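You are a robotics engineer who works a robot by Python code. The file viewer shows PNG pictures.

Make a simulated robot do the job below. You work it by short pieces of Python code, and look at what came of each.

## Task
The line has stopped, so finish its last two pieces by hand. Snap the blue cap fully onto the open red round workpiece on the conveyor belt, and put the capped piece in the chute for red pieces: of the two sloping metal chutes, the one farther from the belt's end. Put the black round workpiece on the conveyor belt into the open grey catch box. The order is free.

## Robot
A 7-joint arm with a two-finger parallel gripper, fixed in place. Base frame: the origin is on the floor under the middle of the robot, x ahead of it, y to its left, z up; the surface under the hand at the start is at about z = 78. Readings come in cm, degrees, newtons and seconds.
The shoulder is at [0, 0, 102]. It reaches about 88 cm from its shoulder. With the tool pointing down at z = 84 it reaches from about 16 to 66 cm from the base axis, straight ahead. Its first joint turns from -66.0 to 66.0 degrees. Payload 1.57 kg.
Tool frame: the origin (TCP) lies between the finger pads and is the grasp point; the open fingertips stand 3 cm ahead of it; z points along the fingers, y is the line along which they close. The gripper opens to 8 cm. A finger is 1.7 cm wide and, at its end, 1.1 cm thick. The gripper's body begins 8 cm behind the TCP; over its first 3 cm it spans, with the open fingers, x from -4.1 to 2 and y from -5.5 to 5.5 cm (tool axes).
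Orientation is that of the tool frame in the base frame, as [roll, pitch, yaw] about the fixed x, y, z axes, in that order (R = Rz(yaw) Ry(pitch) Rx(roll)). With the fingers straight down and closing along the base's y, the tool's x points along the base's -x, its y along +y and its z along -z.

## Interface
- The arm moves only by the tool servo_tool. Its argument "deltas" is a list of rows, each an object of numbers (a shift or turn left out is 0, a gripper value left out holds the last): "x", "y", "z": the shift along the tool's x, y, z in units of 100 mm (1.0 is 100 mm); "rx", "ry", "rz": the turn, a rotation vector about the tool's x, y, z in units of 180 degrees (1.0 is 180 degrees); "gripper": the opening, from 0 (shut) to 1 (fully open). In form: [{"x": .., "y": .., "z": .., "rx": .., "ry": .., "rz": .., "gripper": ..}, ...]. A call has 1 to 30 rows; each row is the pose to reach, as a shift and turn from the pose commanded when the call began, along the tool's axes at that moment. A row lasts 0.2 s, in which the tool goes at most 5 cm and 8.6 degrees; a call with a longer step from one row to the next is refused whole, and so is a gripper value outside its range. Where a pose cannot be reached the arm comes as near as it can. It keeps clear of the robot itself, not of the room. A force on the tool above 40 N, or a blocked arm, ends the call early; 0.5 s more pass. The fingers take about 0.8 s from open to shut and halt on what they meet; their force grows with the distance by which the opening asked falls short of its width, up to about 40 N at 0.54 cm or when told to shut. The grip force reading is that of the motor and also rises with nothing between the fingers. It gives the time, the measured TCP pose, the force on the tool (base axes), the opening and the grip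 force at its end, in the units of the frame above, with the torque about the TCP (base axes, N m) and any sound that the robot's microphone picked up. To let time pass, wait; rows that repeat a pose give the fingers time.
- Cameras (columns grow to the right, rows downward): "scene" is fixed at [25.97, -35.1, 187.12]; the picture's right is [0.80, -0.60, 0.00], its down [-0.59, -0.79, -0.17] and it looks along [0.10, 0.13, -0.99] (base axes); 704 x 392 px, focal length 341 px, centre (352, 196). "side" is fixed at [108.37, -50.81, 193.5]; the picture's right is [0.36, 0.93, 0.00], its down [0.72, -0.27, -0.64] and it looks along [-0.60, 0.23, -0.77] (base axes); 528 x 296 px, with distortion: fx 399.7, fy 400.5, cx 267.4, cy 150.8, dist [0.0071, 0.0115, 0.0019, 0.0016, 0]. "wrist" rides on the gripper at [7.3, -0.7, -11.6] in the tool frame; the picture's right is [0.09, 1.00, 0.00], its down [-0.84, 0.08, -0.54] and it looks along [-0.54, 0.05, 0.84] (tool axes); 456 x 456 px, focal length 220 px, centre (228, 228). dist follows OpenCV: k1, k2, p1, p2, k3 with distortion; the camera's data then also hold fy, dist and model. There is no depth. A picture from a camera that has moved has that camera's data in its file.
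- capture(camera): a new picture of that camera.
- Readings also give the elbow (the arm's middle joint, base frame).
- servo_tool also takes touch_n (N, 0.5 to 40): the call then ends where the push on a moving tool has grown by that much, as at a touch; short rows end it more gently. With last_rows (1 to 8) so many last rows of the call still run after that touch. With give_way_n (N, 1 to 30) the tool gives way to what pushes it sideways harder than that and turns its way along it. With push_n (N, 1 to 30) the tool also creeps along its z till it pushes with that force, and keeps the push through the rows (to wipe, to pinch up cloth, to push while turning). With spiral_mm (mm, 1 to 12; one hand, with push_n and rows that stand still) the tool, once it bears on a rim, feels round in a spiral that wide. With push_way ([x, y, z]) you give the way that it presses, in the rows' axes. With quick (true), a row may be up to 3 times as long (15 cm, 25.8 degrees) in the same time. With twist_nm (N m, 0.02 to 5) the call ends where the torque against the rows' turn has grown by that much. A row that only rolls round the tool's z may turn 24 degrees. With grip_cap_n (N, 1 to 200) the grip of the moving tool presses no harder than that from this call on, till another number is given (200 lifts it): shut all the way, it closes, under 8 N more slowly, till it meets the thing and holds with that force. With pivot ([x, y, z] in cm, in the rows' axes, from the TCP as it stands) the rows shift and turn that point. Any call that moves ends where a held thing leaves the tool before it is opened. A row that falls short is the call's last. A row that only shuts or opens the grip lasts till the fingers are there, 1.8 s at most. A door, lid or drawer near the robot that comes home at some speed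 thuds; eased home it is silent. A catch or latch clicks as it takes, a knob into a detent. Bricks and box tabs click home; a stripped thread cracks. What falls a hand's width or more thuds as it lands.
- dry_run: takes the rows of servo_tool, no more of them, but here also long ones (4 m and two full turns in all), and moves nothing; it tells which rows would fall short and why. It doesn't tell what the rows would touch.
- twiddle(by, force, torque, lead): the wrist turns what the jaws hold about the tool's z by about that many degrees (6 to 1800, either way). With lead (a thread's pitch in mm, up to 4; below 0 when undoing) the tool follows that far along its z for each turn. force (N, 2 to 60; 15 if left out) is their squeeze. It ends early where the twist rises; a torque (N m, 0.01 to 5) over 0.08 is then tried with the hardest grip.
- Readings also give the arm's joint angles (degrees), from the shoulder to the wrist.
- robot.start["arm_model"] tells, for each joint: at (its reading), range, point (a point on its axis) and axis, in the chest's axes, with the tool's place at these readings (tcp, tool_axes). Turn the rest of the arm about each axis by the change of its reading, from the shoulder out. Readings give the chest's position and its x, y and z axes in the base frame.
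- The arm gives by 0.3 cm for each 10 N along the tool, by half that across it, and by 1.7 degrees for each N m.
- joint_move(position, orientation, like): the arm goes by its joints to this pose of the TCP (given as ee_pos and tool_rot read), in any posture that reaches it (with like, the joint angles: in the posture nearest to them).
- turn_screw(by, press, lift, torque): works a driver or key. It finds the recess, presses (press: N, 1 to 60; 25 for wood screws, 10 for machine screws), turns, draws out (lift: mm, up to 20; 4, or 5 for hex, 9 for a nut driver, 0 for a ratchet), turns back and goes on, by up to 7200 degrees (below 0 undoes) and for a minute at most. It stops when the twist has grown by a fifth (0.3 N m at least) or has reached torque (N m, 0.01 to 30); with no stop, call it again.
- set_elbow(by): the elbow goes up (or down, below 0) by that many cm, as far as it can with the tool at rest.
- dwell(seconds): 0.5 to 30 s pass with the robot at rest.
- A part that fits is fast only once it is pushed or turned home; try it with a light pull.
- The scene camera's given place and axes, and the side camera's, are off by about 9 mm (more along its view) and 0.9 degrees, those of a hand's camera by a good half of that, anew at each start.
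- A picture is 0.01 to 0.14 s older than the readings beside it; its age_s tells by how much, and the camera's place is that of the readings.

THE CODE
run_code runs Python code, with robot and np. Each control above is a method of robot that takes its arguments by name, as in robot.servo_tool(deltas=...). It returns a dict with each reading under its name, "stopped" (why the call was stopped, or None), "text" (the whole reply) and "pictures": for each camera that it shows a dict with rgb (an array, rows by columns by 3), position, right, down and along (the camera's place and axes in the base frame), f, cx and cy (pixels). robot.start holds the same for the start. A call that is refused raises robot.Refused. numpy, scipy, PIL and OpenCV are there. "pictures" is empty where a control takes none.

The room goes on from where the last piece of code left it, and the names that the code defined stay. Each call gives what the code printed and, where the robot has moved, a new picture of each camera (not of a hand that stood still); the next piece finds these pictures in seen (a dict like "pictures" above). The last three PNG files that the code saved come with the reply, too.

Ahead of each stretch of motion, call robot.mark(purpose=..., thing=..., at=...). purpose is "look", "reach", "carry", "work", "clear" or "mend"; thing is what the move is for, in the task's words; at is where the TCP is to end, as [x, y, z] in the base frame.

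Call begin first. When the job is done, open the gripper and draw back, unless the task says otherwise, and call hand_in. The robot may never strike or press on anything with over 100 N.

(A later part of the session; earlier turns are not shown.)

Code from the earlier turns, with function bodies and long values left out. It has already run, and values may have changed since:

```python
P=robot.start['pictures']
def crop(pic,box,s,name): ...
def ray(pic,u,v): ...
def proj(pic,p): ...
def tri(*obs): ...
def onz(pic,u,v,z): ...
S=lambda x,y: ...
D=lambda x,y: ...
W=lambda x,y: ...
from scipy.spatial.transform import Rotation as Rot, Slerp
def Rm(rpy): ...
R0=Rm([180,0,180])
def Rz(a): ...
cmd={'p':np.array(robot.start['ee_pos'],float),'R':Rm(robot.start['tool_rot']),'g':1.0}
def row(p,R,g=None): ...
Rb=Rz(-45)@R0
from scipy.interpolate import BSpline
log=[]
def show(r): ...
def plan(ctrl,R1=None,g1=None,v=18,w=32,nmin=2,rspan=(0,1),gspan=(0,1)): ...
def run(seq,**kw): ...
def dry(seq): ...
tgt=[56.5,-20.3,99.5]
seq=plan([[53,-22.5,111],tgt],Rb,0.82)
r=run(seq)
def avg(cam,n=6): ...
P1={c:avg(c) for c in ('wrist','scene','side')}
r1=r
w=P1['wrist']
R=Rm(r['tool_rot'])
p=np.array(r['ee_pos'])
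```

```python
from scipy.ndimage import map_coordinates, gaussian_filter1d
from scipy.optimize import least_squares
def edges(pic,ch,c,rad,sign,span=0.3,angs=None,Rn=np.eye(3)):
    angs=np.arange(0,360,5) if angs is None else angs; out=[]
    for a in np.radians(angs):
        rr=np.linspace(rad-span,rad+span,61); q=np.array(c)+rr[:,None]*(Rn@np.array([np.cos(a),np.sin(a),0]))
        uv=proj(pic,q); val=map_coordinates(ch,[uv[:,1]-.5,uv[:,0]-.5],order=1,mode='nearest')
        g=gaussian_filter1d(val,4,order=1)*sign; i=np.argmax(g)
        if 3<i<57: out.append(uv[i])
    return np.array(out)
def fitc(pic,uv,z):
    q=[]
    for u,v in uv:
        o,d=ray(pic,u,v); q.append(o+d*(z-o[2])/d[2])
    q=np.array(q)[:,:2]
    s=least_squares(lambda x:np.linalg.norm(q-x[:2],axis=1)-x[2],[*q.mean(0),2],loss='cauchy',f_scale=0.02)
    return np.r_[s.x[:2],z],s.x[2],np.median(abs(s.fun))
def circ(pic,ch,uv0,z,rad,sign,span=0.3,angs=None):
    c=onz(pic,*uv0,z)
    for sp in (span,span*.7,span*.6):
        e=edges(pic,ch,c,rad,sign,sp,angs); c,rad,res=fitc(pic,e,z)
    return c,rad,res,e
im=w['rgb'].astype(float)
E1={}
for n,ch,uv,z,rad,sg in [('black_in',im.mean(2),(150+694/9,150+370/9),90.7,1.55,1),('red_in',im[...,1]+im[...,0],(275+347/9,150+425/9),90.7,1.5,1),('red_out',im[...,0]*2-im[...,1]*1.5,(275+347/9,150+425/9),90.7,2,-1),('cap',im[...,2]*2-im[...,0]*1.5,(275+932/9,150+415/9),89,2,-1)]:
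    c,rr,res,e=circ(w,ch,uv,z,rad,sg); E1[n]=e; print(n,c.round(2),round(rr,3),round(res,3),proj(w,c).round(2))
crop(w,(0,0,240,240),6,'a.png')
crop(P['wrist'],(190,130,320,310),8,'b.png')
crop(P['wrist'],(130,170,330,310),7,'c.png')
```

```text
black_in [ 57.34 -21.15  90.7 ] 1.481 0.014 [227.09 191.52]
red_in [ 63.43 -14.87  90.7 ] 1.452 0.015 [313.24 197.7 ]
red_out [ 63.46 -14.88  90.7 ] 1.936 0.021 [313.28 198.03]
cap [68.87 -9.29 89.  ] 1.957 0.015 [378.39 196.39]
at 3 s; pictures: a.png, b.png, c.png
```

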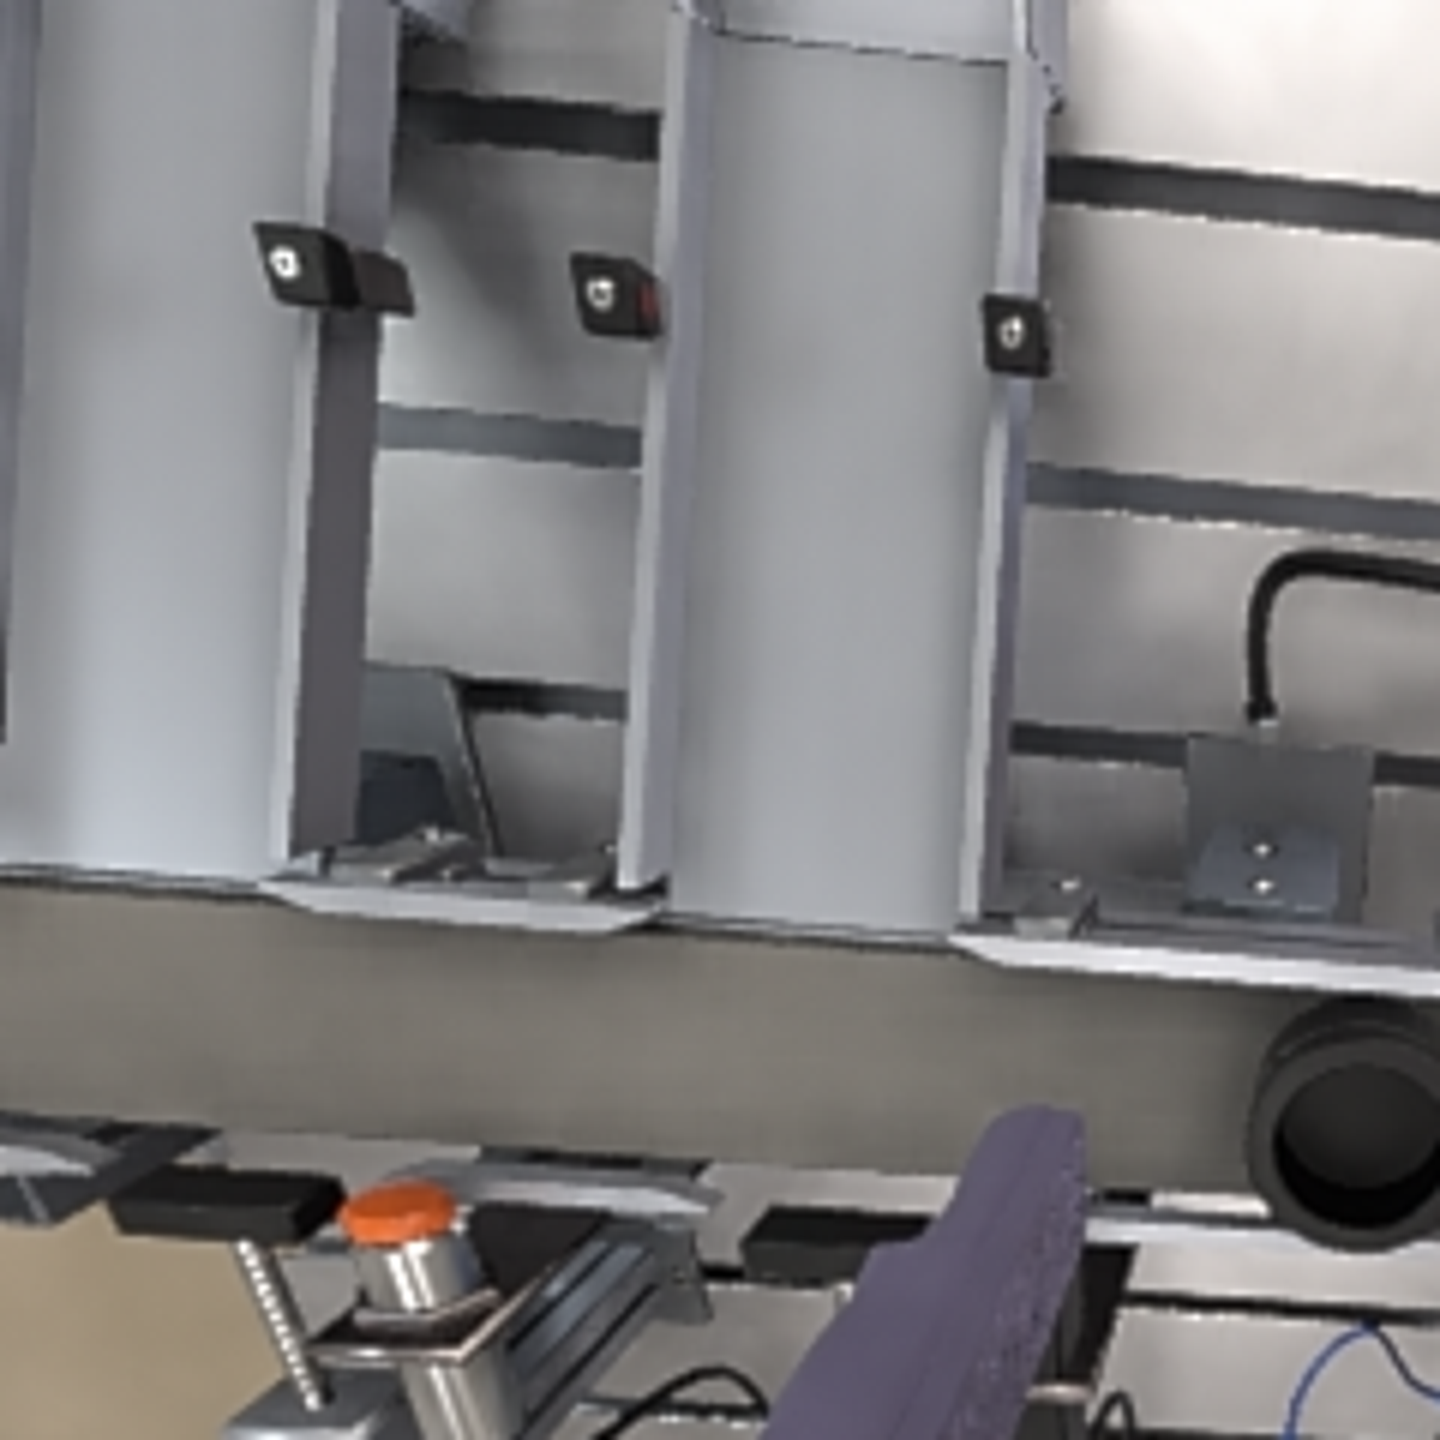

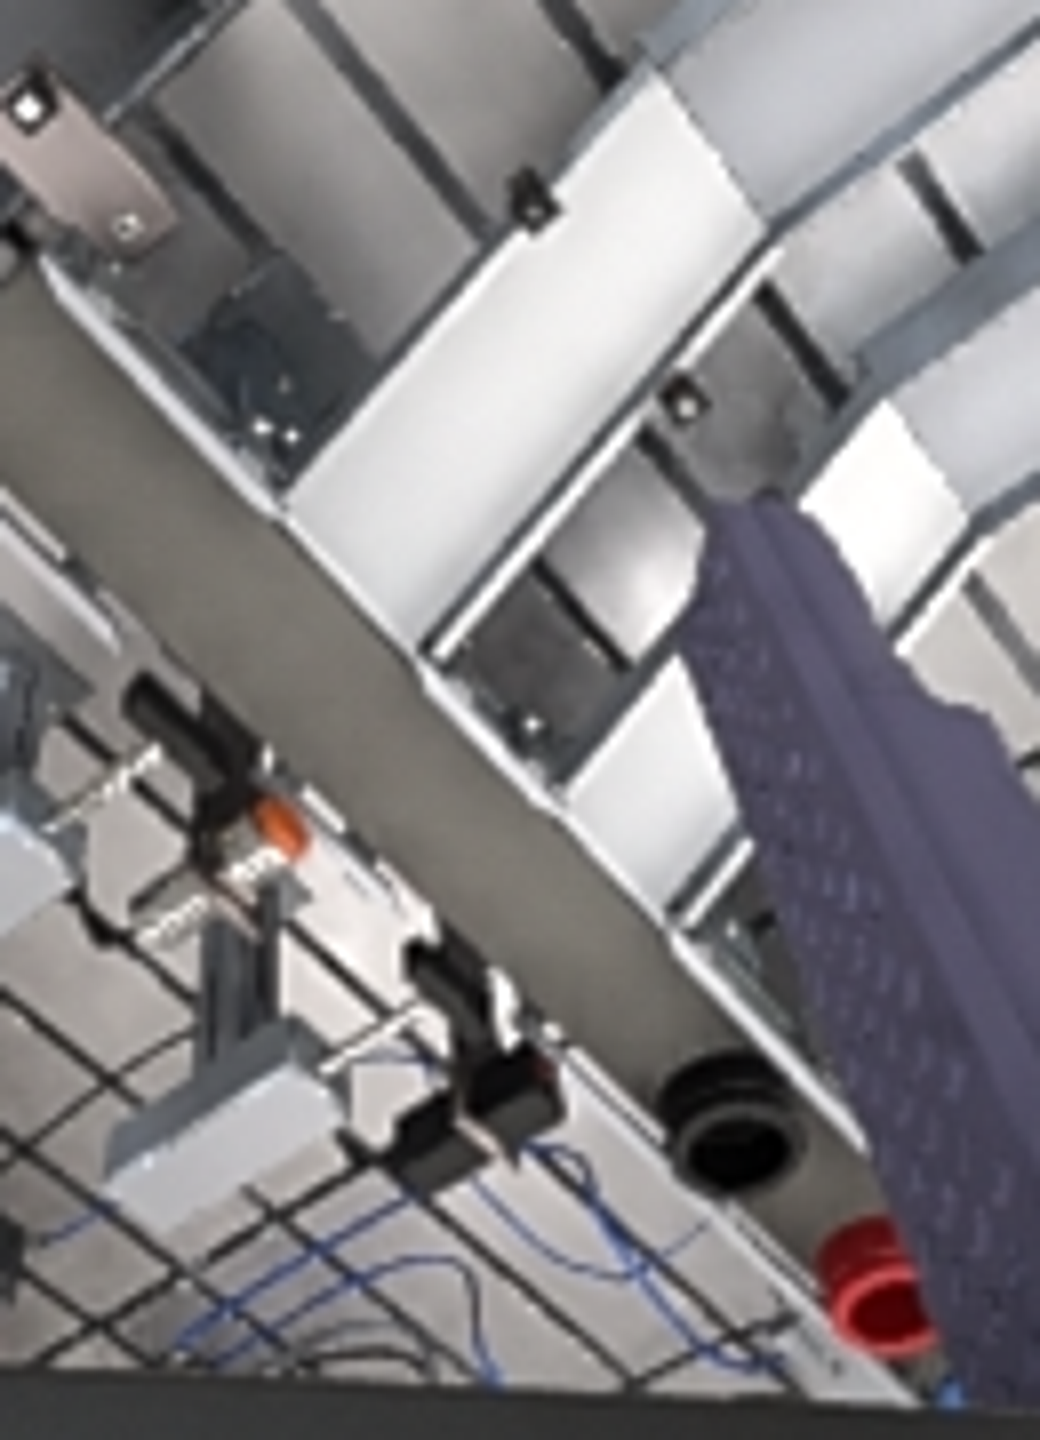

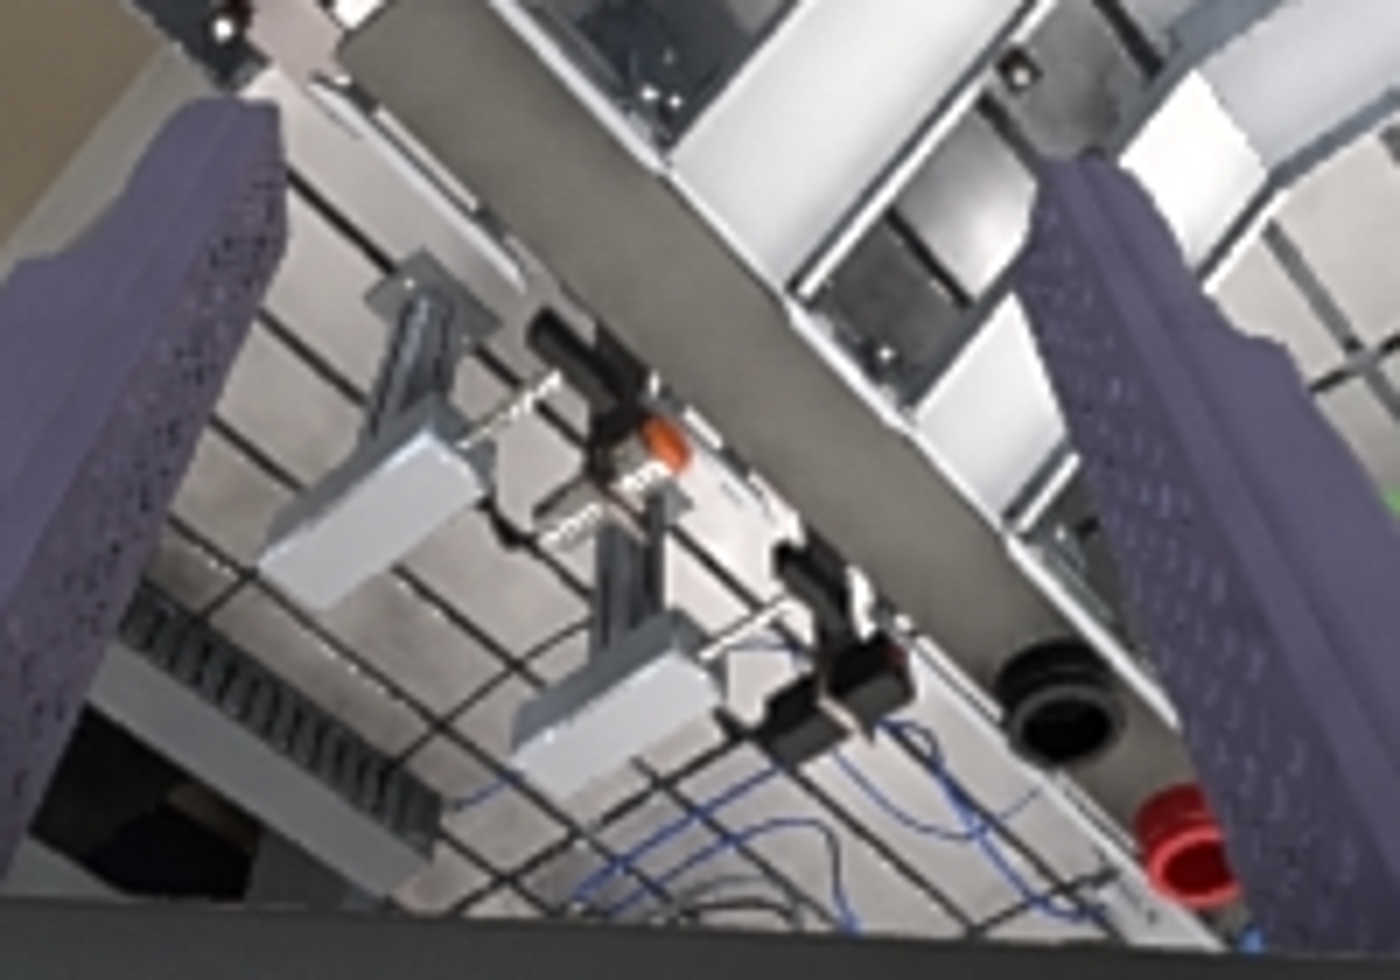

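```python
views={'S':(P['scene'],'scene',None),'D':(P['side'],'side',None),'W0':(P['wrist'],'wrist',robot.start),'W1':(P1['wrist'],'wrist',r1)}
obs=[]
def add(v,n,x,y,o=(0,0),s=1,sig=0.5): obs.append((v,n,np.array([o[0]+x/s,o[1]+y/s]),sig))
for n,x,y in [('knob2',685,406),('black',738,1145),('red',893,1313),('orange',281,826),('kneeL',889,399),('kneeR',971,517),('railA',421,668),('railC',668,930),('screw',531,723)]: add('W0',n,x,y,(190,130),8)
for n,x,y in [('knob2',285,263),('knob3',601,293),('knob4',1011,331),('orange',398,1214),('kneeL',715,32),('railA',261,886),('railC',950,939),('screw',431,833)]: add('W1',n,x,y,(0,0),6)
add('W1','kneeR',1012,62,(0,0),6,1.5)
add('W1','black',227.09,191.52,sig=.3);add('W1','red',313.26,197.9,sig=.3);add('W1','cap',378.39,196.39,sig=.3)
for n,x,y in [('cap',352,250),('red',327,565),('black',281,972)]: add('S',n,x,y,(385,80),14,.4)
for n,x,y in [('cap',1045,616),('red',679,442),('black',263,283)]: add('D',n,x,y,(285,200),14,.4)
for n,x,y in [('orange',643,692),('knob',627,983),('knob2',398,682),('knob3',408,605),('knob4',421,503),('b1',657,1224),('kneeL',344,598),('kneeR',351,522)]: add('S',n,x,y,(280,70),5)
for n,x,y in [('orange',540,387),('knob',299,349),('knob2',627,268),('knob3',692,292),('knob4',785,326),('knob1',540,238),('knobB',362,251),('b1',105,362),('b2',228,190)]: add('D',n,x,y,(140,130),5)
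for n,x,y in [('knob',331,613),('knobB',455,493),('knob1',707,543),('b1',72,411),('b2',292,124)]: add('W0',n,x,y,(80,20),4)
tips=[('W1',r1,[0,-3.25,3],(150+277/9,150+380/9)),('W1',r1,[0,3.25,3],(150+1057/9,150+445/9)),
      ('W0',robot.start,[0,-4,3],(130+282/7,170+155/7)),('W0',robot.start,[0,4,3],(130+1032/7,170+215/7)),
      ('D',r1,[-.5,-3.7,3],(275+196/11,165+415/11)),('D',r1,[-.5,3.7,3],(275+473/11,165+517/11))]
radii=[('W1','red',1.936,90.7),('W1','cap',1.957,89.0)]
def adj(pic,x,y=np.zeros(6)):
    A=np.array([pic['right'],pic['down'],pic['along']]).T; o=dict(pic)
    o['position']=pic['position']+A@(x[:3]+y[:3]); B=A@Rot.from_rotvec(np.radians(x[3:]+y[3:])).as_matrix()
    o['right'],o['down'],o['along']=B.T; return o
extra=lambda pt:[]
def bundle(verbose=True):
    global CAL,PT,VP
    names=sorted({o[1] for o in obs}); wv=[k for k in views if views[k][1]=='wrist']
    p0=[tri(*[(views[v][0],*uv) for v,m,uv,s in obs if m==n])[0] for n in names]
    def un(x):
        cal=dict(wrist=x[:6],scene=x[6:12],side=x[12:18]); ps={k:x[18+6*i:24+6*i] for i,k in enumerate(wv)}
        pt=dict(zip(names,x[18+6*len(wv):].reshape(-1,3)))
        return cal,ps,pt,{k:adj(v[0],cal[v[1]],ps.get(k,np.zeros(6))) for k,v in views.items()}
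    def f(x):
        cal,ps,pt,vp=un(x); o=[]
        for v,n,uv,s in obs: e=(proj(vp[v],pt[n])-uv)/s; o+=list(e/(1+e@e/6)**.25)
        for v,rr,t,uv in tips: o+=list((proj(adj(views[v][0],cal[views[v][1]]),np.array(rr['ee_pos'])+Rm(rr['tool_rot'])@t)-uv)/(np.array([.7,1.5]) if v[0]=='W' else .7))
        o+=list(cal['wrist']/[.35,.35,.45,.35,.35,.35])
        for c in('scene','side'): o+=list(cal[c]/[.6,.6,.9,.6,.6,.6])
        for k in wv: o+=list(ps[k]/[.07,.07,.07,.12,.12,.12])
        return np.array(o+extra(pt))
    s=least_squares(f,np.r_[np.zeros(18+6*len(wv)),np.ravel(p0)]); CAL,ps,PT,VP=un(s.x)
    sd=np.sqrt(np.diag(np.linalg.inv(s.jac.T@s.jac)))
    print('cost',s.cost,len(s.fun)-len(s.x)); print({k:v.round(2) for k,v in CAL.items()},sd[:6].round(2))
    for i,n in enumerate(names): print(n,PT[n].round(2),sd[18+6*len(wv)+3*i:][:3].round(2),[(v,round(float(np.linalg.norm(proj(VP[v],PT[n])-uv)),1)) for v,m,uv,_ in obs if m==n])
    print(s.fun[2*len(obs):][:2*len(tips)].round(1))
bundle()
for n,k in (('red_out','red'),('red_in','red'),('black_in','black'),('cap','cap')): print(n,fitc(VP['W1'],E1[n],PT[k][2]))
```

```text
cost 59.83314930955289 59
{'wrist': array([ 0.15,  0.56, -0.31, -0.48, -0.05,  0.48]), 'scene': array([ 0.49, -0.25,  1.76,  0.02,  0.74,  0.28]), 'side': array([ 0.29,  0.44, -0.53, -0.34, -0.53,  0.53])} [0.07 0.09 0.1  0.22 0.2  0.24]
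b1 [ 30.79 -59.63  83.1 ] [0.18 0.2  0.36] [('S', 0.2), ('D', 0.4), ('W0', 0.2)]
b2 [ 19.54 -48.8   82.5 ] [0.18 0.19 0.47] [('D', 0.2), ('W0', 0.1)]
black [ 57.83 -21.27  91.11] [0.1  0.09 0.17] [('W0', 0.8), ('W1', 0.1), ('S', 0.1), ('D', 0.3)]
cap [69.58 -9.39 89.55] [0.15 0.13 0.2 ] [('W1', 0.1), ('S', 0.2), ('D', 0.3)]
kneeL [ 38.98 -19.31  81.36] [0.13 0.13 0.21] [('W0', 0.4), ('W1', 0.1), ('S', 0.1)]
kneeR [ 42.32 -15.81  81.04] [0.14 0.16 0.28] [('W0', 0.1), ('W1', 0.5), ('S', 0.4)]
knob [ 37.59 -47.47  87.62] [0.15 0.14 0.3 ] [('S', 0.3), ('D', 0.5), ('W0', 0.3)]
knob1 [ 33.56 -30.32  85.51] [0.14 0.14 0.3 ] [('D', 0.1), ('W0', 0.0)]
knob2 [ 37.98 -25.89  85.73] [0.11 0.11 0.17] [('W0', 0.1), ('W1', 0.0), ('S', 0.3), ('D', 0.3)]
knob3 [ 41.23 -22.59  85.57] [0.13 0.12 0.25] [('W1', 0.0), ('S', 0.1), ('D', 0.2)]
knob4 [ 45.63 -18.11  85.53] [0.12 0.11 0.3 ] [('W1', 0.2), ('S', 0.1), ('D', 0.8)]
knobB [ 31.83 -41.76  87.64] [0.14 0.14 0.32] [('D', 0.3), ('W0', 0.2)]
orange [ 47.91 -35.06  90.82] [0.1  0.11 0.17] [('W0', 0.1), ('W1', 0.2), ('S', 0.3), ('D', 1.0)]
railA [ 43.5  -32.    90.01] [0.1  0.11 0.17] [('W0', 0.2), ('W1', 0.1)]
railC [ 51.1  -24.39  89.81] [0.09 0.1  0.2 ] [('W0', 0.1), ('W1', 0.0)]
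red [ 64.11 -14.98  91.11] [0.12 0.1  0.18] [('W0', 0.3), ('W1', 0.1), ('S', 0.1), ('D', 0.2)]
screw [ 44.84 -29.15  90.06] [0.1  0.11 0.17] [('W0', 0.1), ('W1', 0.1)]
[ 5.1  0.4  3.5 -0.1 -3.5  0.7 -5.2  0.3  1.7 -0.5  0.9 -0.7]
red_out (array([ 64.11831716, -14.99016787,  91.11128558]), np.float64(1.9664350120238332), np.float64(0.022238148318887818))
red_in (array([ 64.08562783, -14.97584513,  91.11128558]), np.float64(1.4754275980432565), np.float64(0.013301131247945852))
black_in (array([ 57.84406827, -21.27397717,  91.10886448]), np.float64(1.5002590554591315), np.float64(0.015569120059729546))
cap (array([69.57585178, -9.39630123, 89.54620238]), np.float64(1.9805906695732765), np.float64(0.013199099691039495))
at 3 s; pictures: none, as the robot has not moved
```

```python
AM=robot.start['arm_model']; print([k for k in r1])
def fk(q):
    T=np.eye(4)
    for a,p,ax,qq in zip(AM['at'],AM['point'],AM['axis'],q):
        Rr=Rot.from_rotvec(np.radians(qq-a)*np.array(ax)/np.linalg.norm(ax)).as_matrix(); M=np.eye(4); M[:3,:3]=Rr; M[:3,3]=np.array(p)-Rr@p; T=T@M
    return T[:3,:3]@AM['tcp']+T[:3,3]+[0,0,102], T[:3,:3]@np.array(AM['tool_axes']).T
jk=[k for k in r1 if 'joint' in k and 'angle' in k][0]
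print(fk(r1[jk])[0])
cmd['p']=cmd['p']+[-0.07,0.17,-0.06]
R=Rm(r1['tool_rot']); camT=R.T@(w['position']-np.array(r1['ee_pos'])); camR=R.T@np.array([w['right'],w['down'],w['along']]).T; print(camT)
def mk(pic,p,R):
    o=dict(pic); o['position']=np.array(p)+R@camT; o['right'],o['down'],o['along']=(R@camR).T
    return (o,'wrist',{'ee_pos':np.array(p),'tool_rot':Rot.from_matrix(R).as_euler('xyz',degrees=True)})
def best(r):
    pf,Rf=fk(r[jk]); return (cmd['p']*2+np.array(r['ee_pos'])+pf)/4, Rot.from_matrix([cmd['R'],Rf,Rm(r['tool_rot'])]).mean().as_matrix()
views['W0']=mk(P['wrist'],[29.87,-36.38,114.87],R0); views['W1']=mk(w,*best(r1))
tips=[(v,views['W1' if rr is r1 else 'W0'][2],t,uv) for v,rr,t,uv in tips]
bundle()
for n,k in (('red_out','red'),('red_in','red'),('black_in','black'),('cap','cap')): print(n,fitc(VP['W1'],E1[n],PT[k][2]))
```

```text
['stopped', 'text', 'time_s', 'ee_pos', 'tool_rot', 'ft_force', 'moment', 'gripper_width', 'finger_force', 'joint angles', 'elbow', "joints allow a turn about the tool's z of", 'chest position', 'chest axes', 'pictures']
[ 56.43729543 -20.20878269  99.3823842 ]
[  7.35307159  -0.76904162 -11.66457085]
cost 21.400199117910674 59
{'wrist': array([ 0.34,  0.5 , -0.22, -0.53,  0.08,  0.4 ]), 'scene': array([ 0.49, -0.27,  1.63,  0.02,  0.75,  0.22]), 'side': array([ 0.26,  0.33, -0.73, -0.44, -0.51,  0.42])} [0.07 0.08 0.1  0.22 0.2  0.24]
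b1 [ 30.86 -59.74  82.86] [0.18 0.21 0.37] [('S', 0.3), ('D', 0.5), ('W0', 0.2)]
b2 [ 19.54 -48.9   82.21] [0.18 0.19 0.47] [('D', 0.2), ('W0', 0.1)]
black [ 57.94 -21.21  90.96] [0.1  0.09 0.18] [('W0', 0.9), ('W1', 0.2), ('S', 0.1), ('D', 0.4)]
cap [69.69 -9.3  89.45] [0.15 0.13 0.2 ] [('W1', 0.1), ('S', 0.3), ('D', 0.3)]
kneeL [ 39.05 -19.25  81.11] [0.13 0.13 0.21] [('W0', 0.5), ('W1', 0.2), ('S', 0.1)]
kneeR [ 42.39 -15.73  80.8 ] [0.14 0.16 0.28] [('W0', 0.1), ('W1', 0.5), ('S', 0.4)]
knob [ 37.67 -47.52  87.42] [0.16 0.14 0.3 ] [('S', 0.2), ('D', 0.4), ('W0', 0.2)]
knob1 [ 33.61 -30.32  85.3 ] [0.14 0.14 0.3 ] [('D', 0.1), ('W0', 0.0)]
knob2 [ 38.05 -25.86  85.5 ] [0.12 0.11 0.18] [('W0', 0.1), ('W1', 0.0), ('S', 0.3), ('D', 0.2)]
knob3 [ 41.3  -22.55  85.34] [0.13 0.12 0.26] [('W1', 0.0), ('S', 0.0), ('D', 0.1)]
knob4 [ 45.72 -18.04  85.33] [0.12 0.11 0.3 ] [('W1', 0.2), ('S', 0.1), ('D', 0.7)]
knobB [ 31.88 -41.81  87.43] [0.14 0.14 0.32] [('D', 0.3), ('W0', 0.2)]
orange [ 48.01 -35.06  90.62] [0.1  0.11 0.17] [('W0', 0.1), ('W1', 0.2), ('S', 0.3), ('D', 1.1)]
railA [ 43.59 -31.98  89.8 ] [0.1  0.12 0.17] [('W0', 0.2), ('W1', 0.1)]
railC [ 51.21 -24.34  89.62] [0.1 0.1 0.2] [('W0', 0.1), ('W1', 0.0)]
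red [ 64.22 -14.9   91.  ] [0.12 0.1  0.18] [('W0', 0.3), ('W1', 0.0), ('S', 0.1), ('D', 0.1)]
screw [ 44.93 -29.13  89.85] [0.1  0.11 0.17] [('W0', 0.1), ('W1', 0.1)]
[ 0.4  0.7 -0.4  0.3  0.9  0.2 -0.7 -0.1  1.2 -1.   0.3 -1.1]
red_out (array([ 64.22780928, -14.90592708,  90.99526714]), np.float64(1.9687079741920566), np.float64(0.02169002770624706))
red_in (array([ 64.19534626, -14.89169345,  90.99526714]), np.float64(1.4771793681520344), np.float64(0.013058646441722388))
black_in (array([ 57.96031698, -21.20581202,  90.95999867]), np.float64(1.5028994401875402), np.float64(0.01584321899657426))
cap (array([69.68130952, -9.30249336, 89.4478944 ]), np.float64(1.9829661186059178), np.float64(0.013370257568963817))
at 3 s; pictures: none, as the robot has not moved
```

```python
tgt=[57.95,-21.2,92.2]
seq=plan([[57.95,-21.2,97],tgt],v=9); dry(seq)
robot.mark(purpose='reach',thing='black round workpiece',at=tgt)
r2=run(seq)
P2={c:avg(c) for c in ('wrist','side')}; views['W2']=mk(P2['wrist'],*best(r2)); print(fk(r2[jk])[0])
crop(P2['wrist'],(140,150,456,300),5,'a.png')
```

```text
7 every row is in reach
time_s: 4.9
ee_pos: [58.08, -21.44, 92.25]
tool_rot: [-179.8, -0.2, 135.0]
ft_force: [0.4, 0.8, -1.2]
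moment: [-0.02, 0.01, 0.01]
gripper_width: 6.48
finger_force: 0.0
joint angles: [20.2, 58.8, -0.1, 45.8, 0.0, 75.8, 24.8]
elbow: [31.11, -11.59, 118.57]
joints allow a turn about the tool's z of: [140.0, -190.0]
chest position: [-0.05, -0.08, 102.06]
chest axes: [[1.0, 0.0, 0.0], [0.0, 1.0, 0.0], [0.0, 0.0, 1.0]]
cmd [ 57.95 -21.2   92.2 ]
[ 58.0034441  -21.34252336  92.12457543]
at 5 s; pictures: scene, wrist, side, a.png
```

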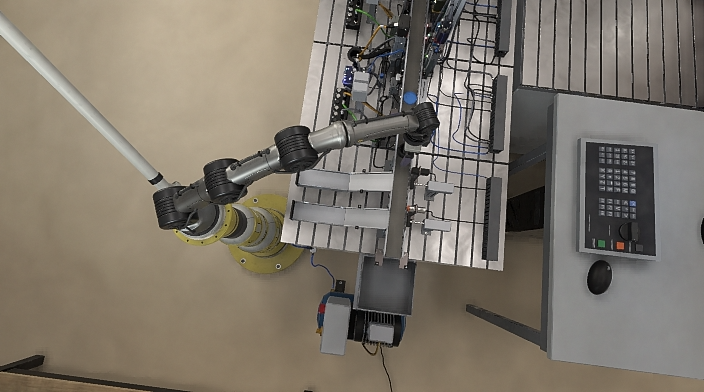

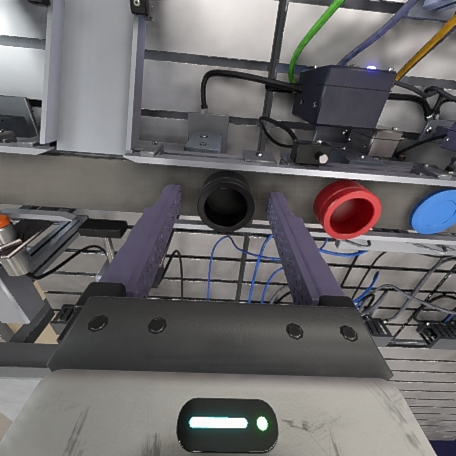

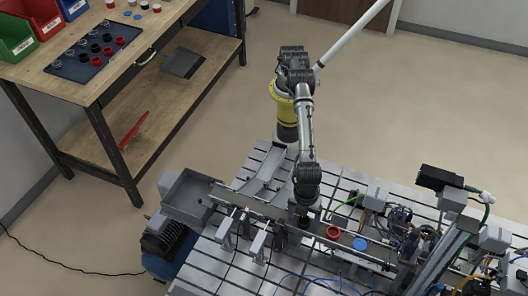

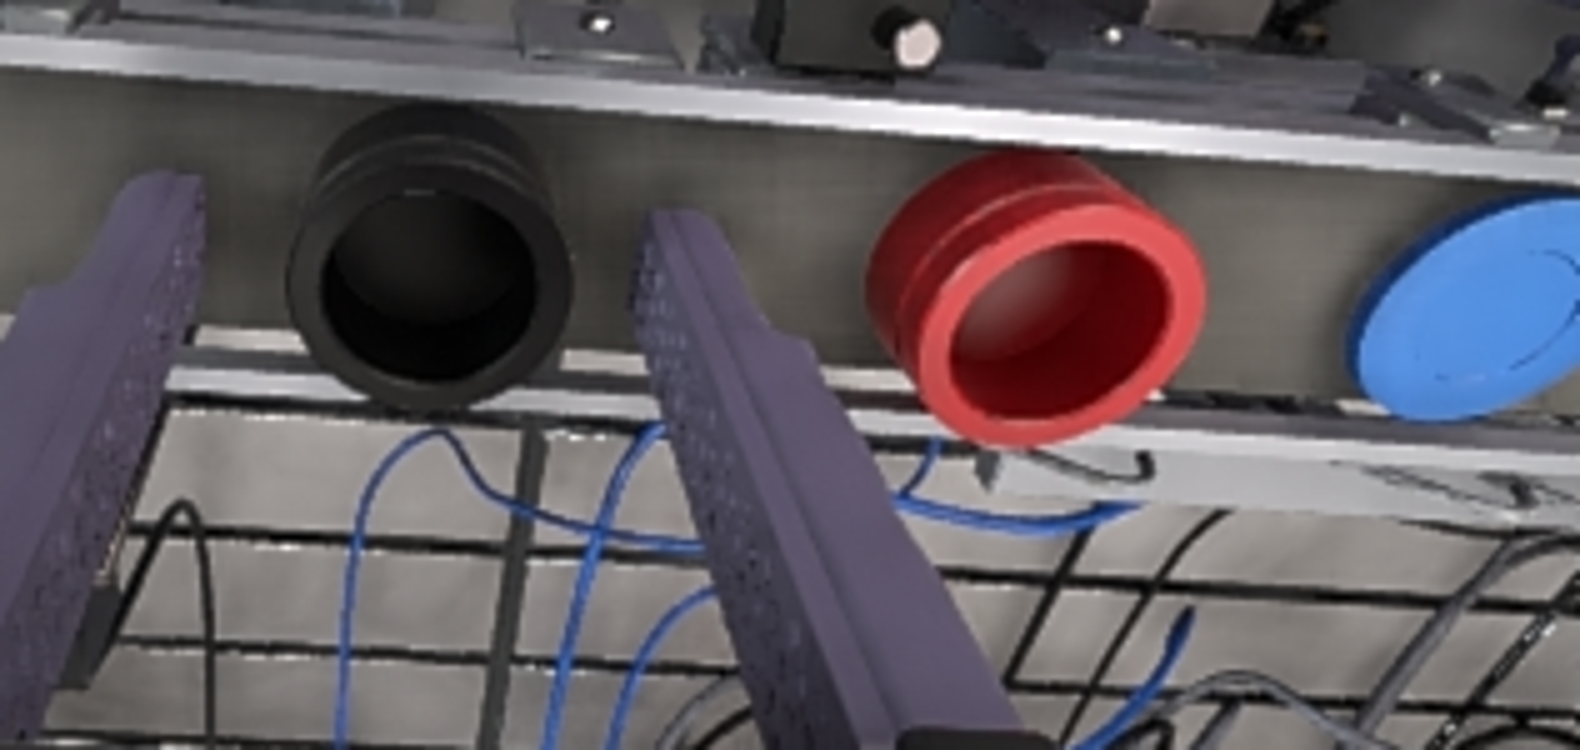

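```python
def chans(pic):
    im=pic['rgb'].astype(float)
    return dict(black_in=(im.mean(2),1.5,1),red_in=(im[...,1]+im[...,0],1.5,1),red_out=(im[...,0]*2-im[...,1]*1.5,2,-1),cap=(im[...,2]*2-im[...,0]*1.5,2,-1))
def meas(v,n,k,angs=None,c0=None,span=0.3):
    pic=adj(views[v][0],CAL['wrist']); ch,rad,sg=chans(pic)[n]; c0=PT[k] if c0 is None else c0
    c,rr,res,e=circ(pic,ch,proj(pic,c0),c0[2],rad,sg,span,angs); print(v,n,c.round(2),round(rr,3),round(res,3),proj(pic,c).round(2)); return proj(pic,c),e
uv,_=meas('W2','black_in','black'); add('W2','black',*uv,sig=.3)
a,_=meas('W2','red_in','red'); b,_=meas('W2','red_out','red'); add('W2','red',*(a+b)/2,sig=.3)
uv,_=meas('W2','cap','cap',np.arange(130,350,4)); add('W2','cap',*uv,sig=.6)
add('W2','scr2',600,22,(140,150),5); add('W1','scr2',903,45,(150,150),9)
add('W2','scr3',917,44,(140,150),5); add('W1','scr3',1282,70,(150,150),9)
add('W2','scr4',1113,34,(140,150),5); add('W1','scr4',463,60,(275,150),9)
bundle()
for v in('W1','W2'):
    meas(v,'red_out','red');meas(v,'red_in','red');meas(v,'black_in','black')
robot.mark(purpose='reach',thing='black round workpiece',at=list(cmd['p']))
r=run([(cmd['p'],cmd['R'],0.0)],grip_cap_n=20)
crop(P1['scene'],(340,240,430,330),10,'a.png')
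crop(P1['side'],(145,155,245,245),10,'b.png')
crop(P['wrist'],(90,35,240,195),7,'c.png')
```

```text
W2 black_in [ 58.09 -21.24  90.96] 1.483 0.012 [225.83 208.25]
W2 red_in [ 64.3  -14.93  91.  ] 1.466 0.014 [351.4  216.94]
W2 red_out [ 64.32 -14.94  91.  ] 1.965 0.014 [351.4  217.19]
W2 cap [69.74 -9.38 89.45] 1.968 0.01 [439.36 213.33]
cost 22.921724641871204 68
{'wrist': array([ 0.34,  0.48, -0.25, -0.59,  0.07,  0.43]), 'scene': array([ 0.48, -0.28,  1.57,  0.03,  0.78,  0.26]), 'side': array([ 0.24,  0.29, -0.87, -0.47, -0.5 ,  0.46])} [0.07 0.08 0.1  0.2  0.19 0.24]
b1 [ 30.87 -59.77  82.86] [0.18 0.2  0.36] [('S', 0.3), ('D', 0.4), ('W0', 0.2)]
b2 [ 19.56 -48.91  82.21] [0.17 0.19 0.46] [('D', 0.2), ('W0', 0.1)]
black [ 58.01 -21.22  90.99] [0.08 0.07 0.16] [('W0', 0.9), ('W1', 0.0), ('S', 0.1), ('D', 0.4), ('W2', 0.1)]
cap [69.79 -9.3  89.41] [0.14 0.11 0.18] [('W1', 0.0), ('S', 0.2), ('D', 0.3), ('W2', 0.2)]
kneeL [ 39.1  -19.26  81.09] [0.11 0.12 0.2 ] [('W0', 0.5), ('W1', 0.2), ('S', 0.1)]
kneeR [ 42.45 -15.73  80.79] [0.12 0.15 0.28] [('W0', 0.1), ('W1', 0.6), ('S', 0.4)]
knob [ 37.69 -47.55  87.42] [0.15 0.14 0.29] [('S', 0.2), ('D', 0.4), ('W0', 0.2)]
knob1 [ 33.64 -30.33  85.29] [0.13 0.14 0.29] [('D', 0.1), ('W0', 0.0)]
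knob2 [ 38.09 -25.87  85.49] [0.1  0.11 0.17] [('W0', 0.1), ('W1', 0.0), ('S', 0.3), ('D', 0.2)]
knob3 [ 41.35 -22.56  85.34] [0.12 0.11 0.25] [('W1', 0.0), ('S', 0.1), ('D', 0.1)]
knob4 [ 45.78 -18.05  85.33] [0.1  0.09 0.3 ] [('W1', 0.2), ('S', 0.1), ('D', 0.7)]
knobB [ 31.9  -41.82  87.42] [0.14 0.13 0.32] [('D', 0.3), ('W0', 0.2)]
orange [ 48.05 -35.08  90.62] [0.09 0.1  0.16] [('W0', 0.1), ('W1', 0.2), ('S', 0.3), ('D', 1.1)]
railA [ 43.63 -32.    89.79] [0.09 0.11 0.16] [('W0', 0.2), ('W1', 0.1)]
railC [ 51.25 -24.36  89.62] [0.08 0.09 0.19] [('W0', 0.1), ('W1', 0.0)]
red [ 64.29 -14.91  90.98] [0.11 0.08 0.16] [('W0', 0.4), ('W1', 0.0), ('S', 0.1), ('D', 0.1), ('W2', 0.0)]
scr2 [ 57.17 -17.42  88.96] [0.44 0.13 1.54] [('W2', 0.0), ('W1', 0.0)]
scr3 [ 59.81 -14.36  89.86] [0.23 0.09 0.48] [('W2', 0.0), ('W1', 0.1)]
scr4 [ 64.17 -10.99  85.17] [0.29 0.15 0.52] [('W2', 0.1), ('W1', 0.1)]
screw [ 44.97 -29.14  89.85] [0.09 0.1  0.16] [('W0', 0.1), ('W1', 0.1)]
[ 0.6  0.8 -0.4  0.3  1.1  0.3 -0.8 -0.   1.1 -1.2  0.2 -1.3]
W1 red_out [ 64.34 -14.97  90.98] 1.971 0.017 [313.26 198.02]
W1 red_in [ 64.31 -14.96  90.98] 1.48 0.014 [313.25 197.73]
W1 black_in [ 58.05 -21.28  90.99] 1.502 0.015 [227.09 191.53]
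W2 red_out [ 64.34 -14.93  90.98] 1.972 0.014 [351.38 217.2 ]
W2 red_in [ 64.32 -14.92  90.98] 1.472 0.013 [351.41 216.94]
W2 black_in [ 58.08 -21.23  90.99] 1.483 0.012 [225.84 208.25]
time_s: 6.7
ee_pos: [58.07, -21.46, 92.21]
tool_rot: [179.9, 0.1, 135.0]
ft_force: [0.0, -0.4, 0.3]
mean force: [0.04, 0.06, 0.01]
moment: [0.0, 0.03, 0.01]
gripper_width: 3.91
finger_force: 19.7
joint angles: [20.2, 58.3, 0.1, 46.5, -0.1, 75.0, 24.9]
elbow: [30.82, -11.37, 119.02]
joints allow a turn about the tool's z of: [140.0, -190.0]
chest position: [-0.05, -0.08, 102.06]
chest axes: [[1.0, 0.0, 0.0], [0.0, 1.0, 0.0], [0.0, 0.0, 1.0]]
cmd [ 57.95 -21.2   92.2 ]
at 7 s; pictures: scene, wrist, side, a.png, b.png, c.png
```

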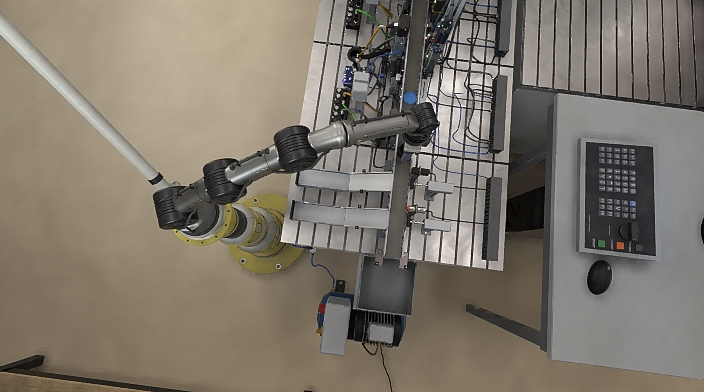

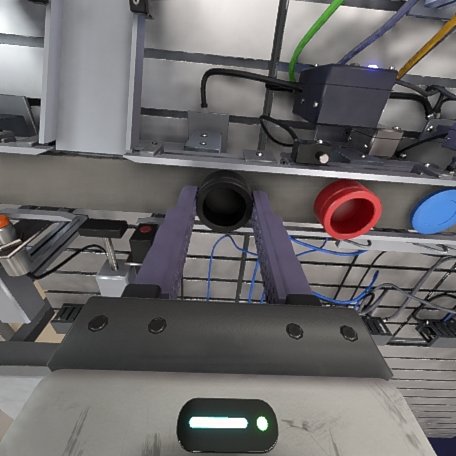

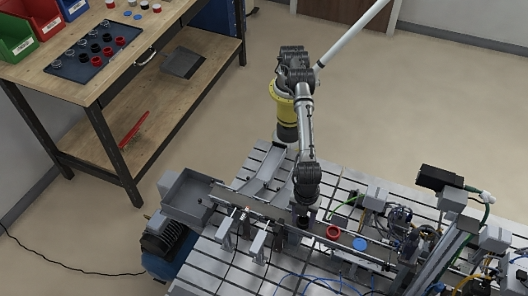

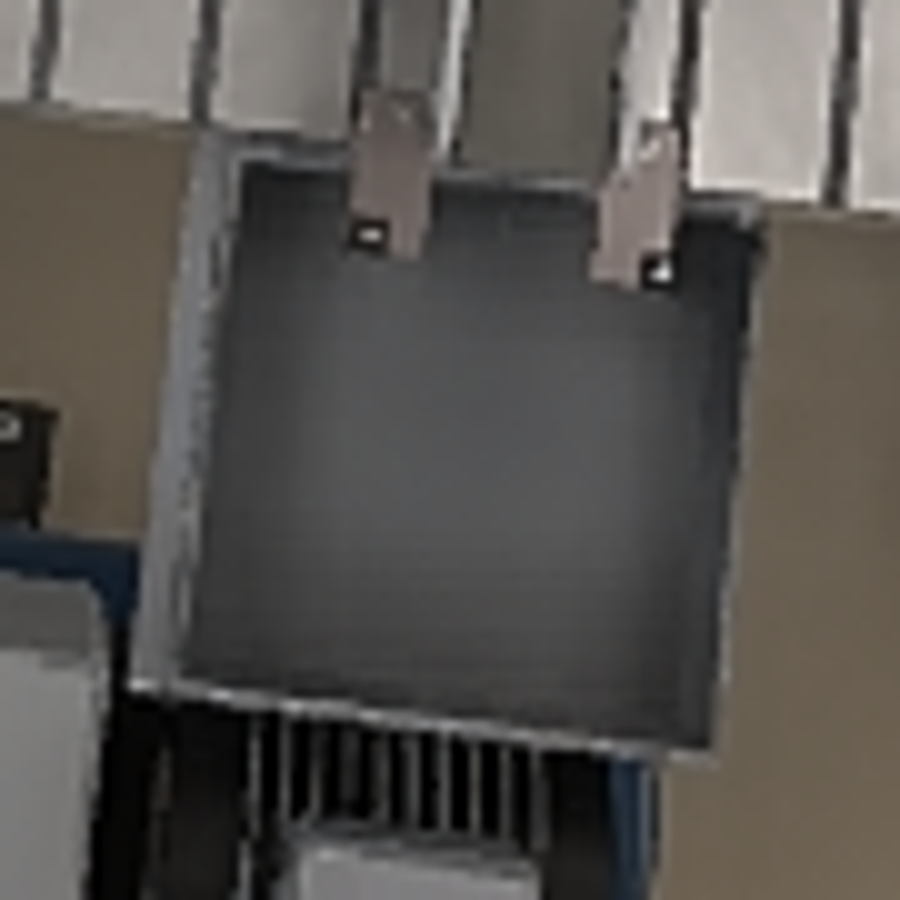

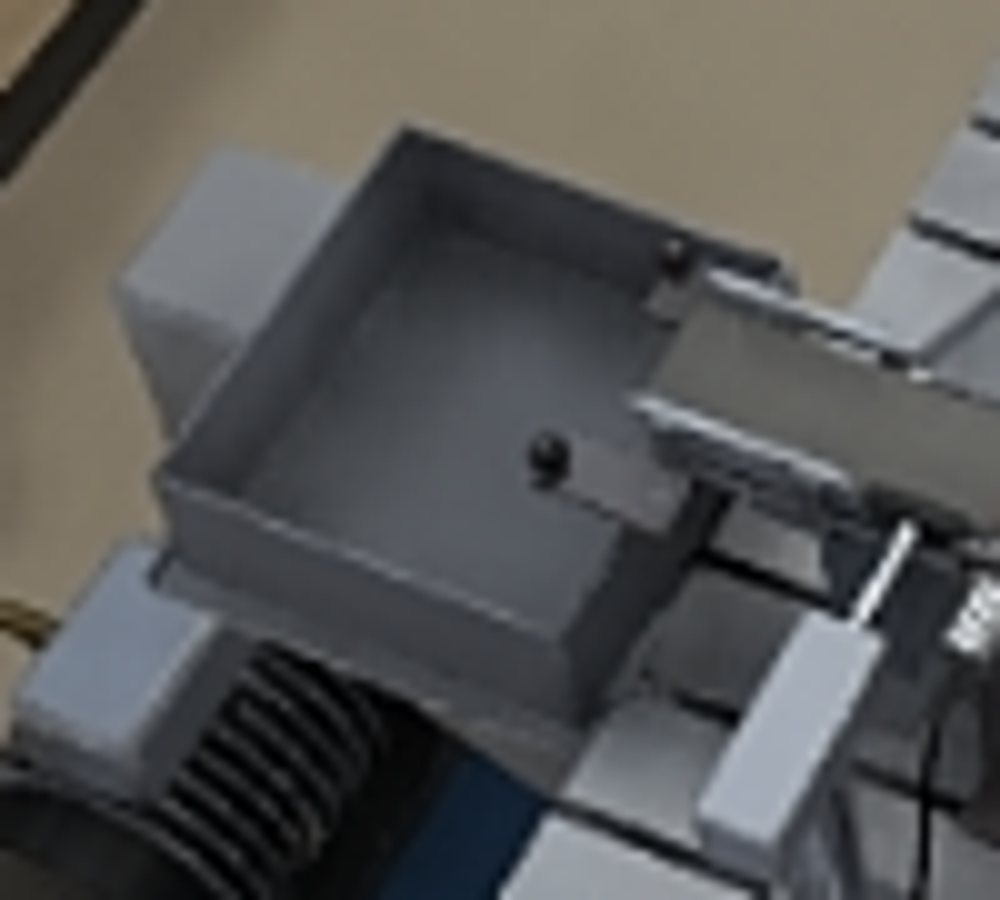

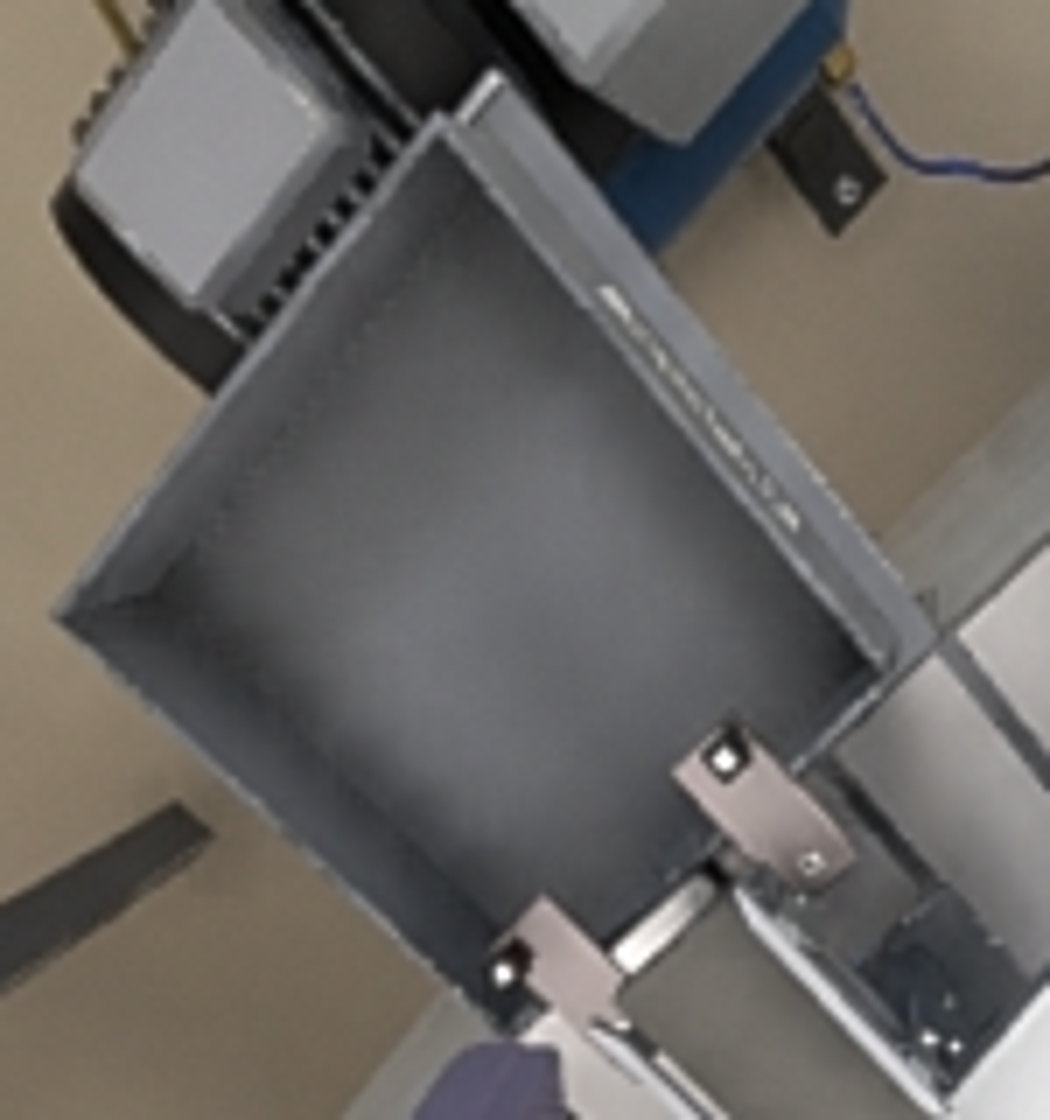

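```python
for x,y in[(235,150),(760,200),(720,760),(180,698)]: print(onz(VP['S'],340+x/10,240+y/10,82.6))
for z in (77,77.5,78,78.5,79): print(z,onz(VP['W0'],90+165/7,35+598/7,z),onz(VP['D'],145+420/10,155+225/10,z),onz(VP['D'],145+580/10,155+732/10,z))
print('belt end',onz(VP['W0'],90+675/7,35+935/7,88.3))
```

```text
[ 30.36 -37.92  82.6 ]
[ 41.88 -48.56  82.6 ]
[ 30.89 -60.21  82.6 ]
[ 19.53 -49.33  82.6 ]
77 [ 31.19 -59.54  77.  ] [ 19.81 -49.28  77.  ] [ 41.68 -49.18  77.  ]
77.5 [ 31.11 -59.31  77.5 ] [ 20.2  -49.28  77.5 ] [ 41.96 -49.19  77.5 ]
78 [ 31.02 -59.08  78.  ] [ 20.58 -49.29  78.  ] [ 42.25 -49.2   78.  ]
78.5 [ 30.94 -58.85  78.5 ] [ 20.96 -49.3   78.5 ] [ 42.54 -49.21  78.5 ]
79 [ 30.85 -58.63  79.  ] [ 21.34 -49.3   79.  ] [ 42.83 -49.21  79.  ]
belt end [ 36.15 -42.99  88.3 ]
at 7 s; pictures: none, as the robot has not moved
```

```python
tgt=np.array([29.9,-49.8,82.6])
seq=plan([[57.95,-21.2,96],[56,-23.2,99],[31.5,-48.2,99],[29.9,-49.8,94],tgt],v=19); dry(seq)
robot.mark(purpose='carry',thing='black round workpiece',at=[29.9,-49.8,81.2])
r=run(seq)
if not r['stopped']:
    r=run([(tgt-[0,0,0.3*i],cmd['R'],None) for i in range(1,9)],touch_n=3)
```

```text
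22 every row is in reach
time_s: 11.3
ee_pos: [29.91, -49.86, 82.76]
tool_rot: [179.9, 0.1, 135.0]
ft_force: [-0.8, 0.4, -0.4]
moment: [-0.01, 0.02, 0.01]
gripper_width: 3.91
finger_force: 20.0
joint angles: [59.0, 52.6, 11.2, 60.6, 0.0, 55.4, -14.0]
elbow: [16.72, -28.07, 118.74]
joints allow a turn about the tool's z of: [180.0, -150.0]
chest position: [-0.05, -0.08, 102.06]
chest axes: [[1.0, 0.0, 0.0], [0.0, 1.0, 0.0], [0.0, 0.0, 1.0]]
cmd [ 29.9 -49.8  82.6]
time_s: 13.5
ee_pos: [29.89, -49.79, 80.78]
tool_rot: [179.9, 0.1, 135.0]
ft_force: [-0.2, -0.1, 0.3]
moment: [0.01, 0.04, 0.0]
gripper_width: 3.91
finger_force: 19.7
joint angles: [59.1, 54.1, 12.0, 60.2, 0.0, 53.6, -14.0]
elbow: [16.91, -28.32, 117.54]
joints allow a turn about the tool's z of: [180.0, -150.0]
chest position: [-0.05, -0.08, 102.06]
chest axes: [[1.0, 0.0, 0.0], [0.0, 1.0, 0.0], [0.0, 0.0, 1.0]]
stopped in row 8: the force on the tool changed by as much as was asked; the commanded pose now lies on the row's line, as far along as the tool got
cmd [ 29.89 -49.79  80.78]
at 13 s; pictures: scene, wrist, side
```

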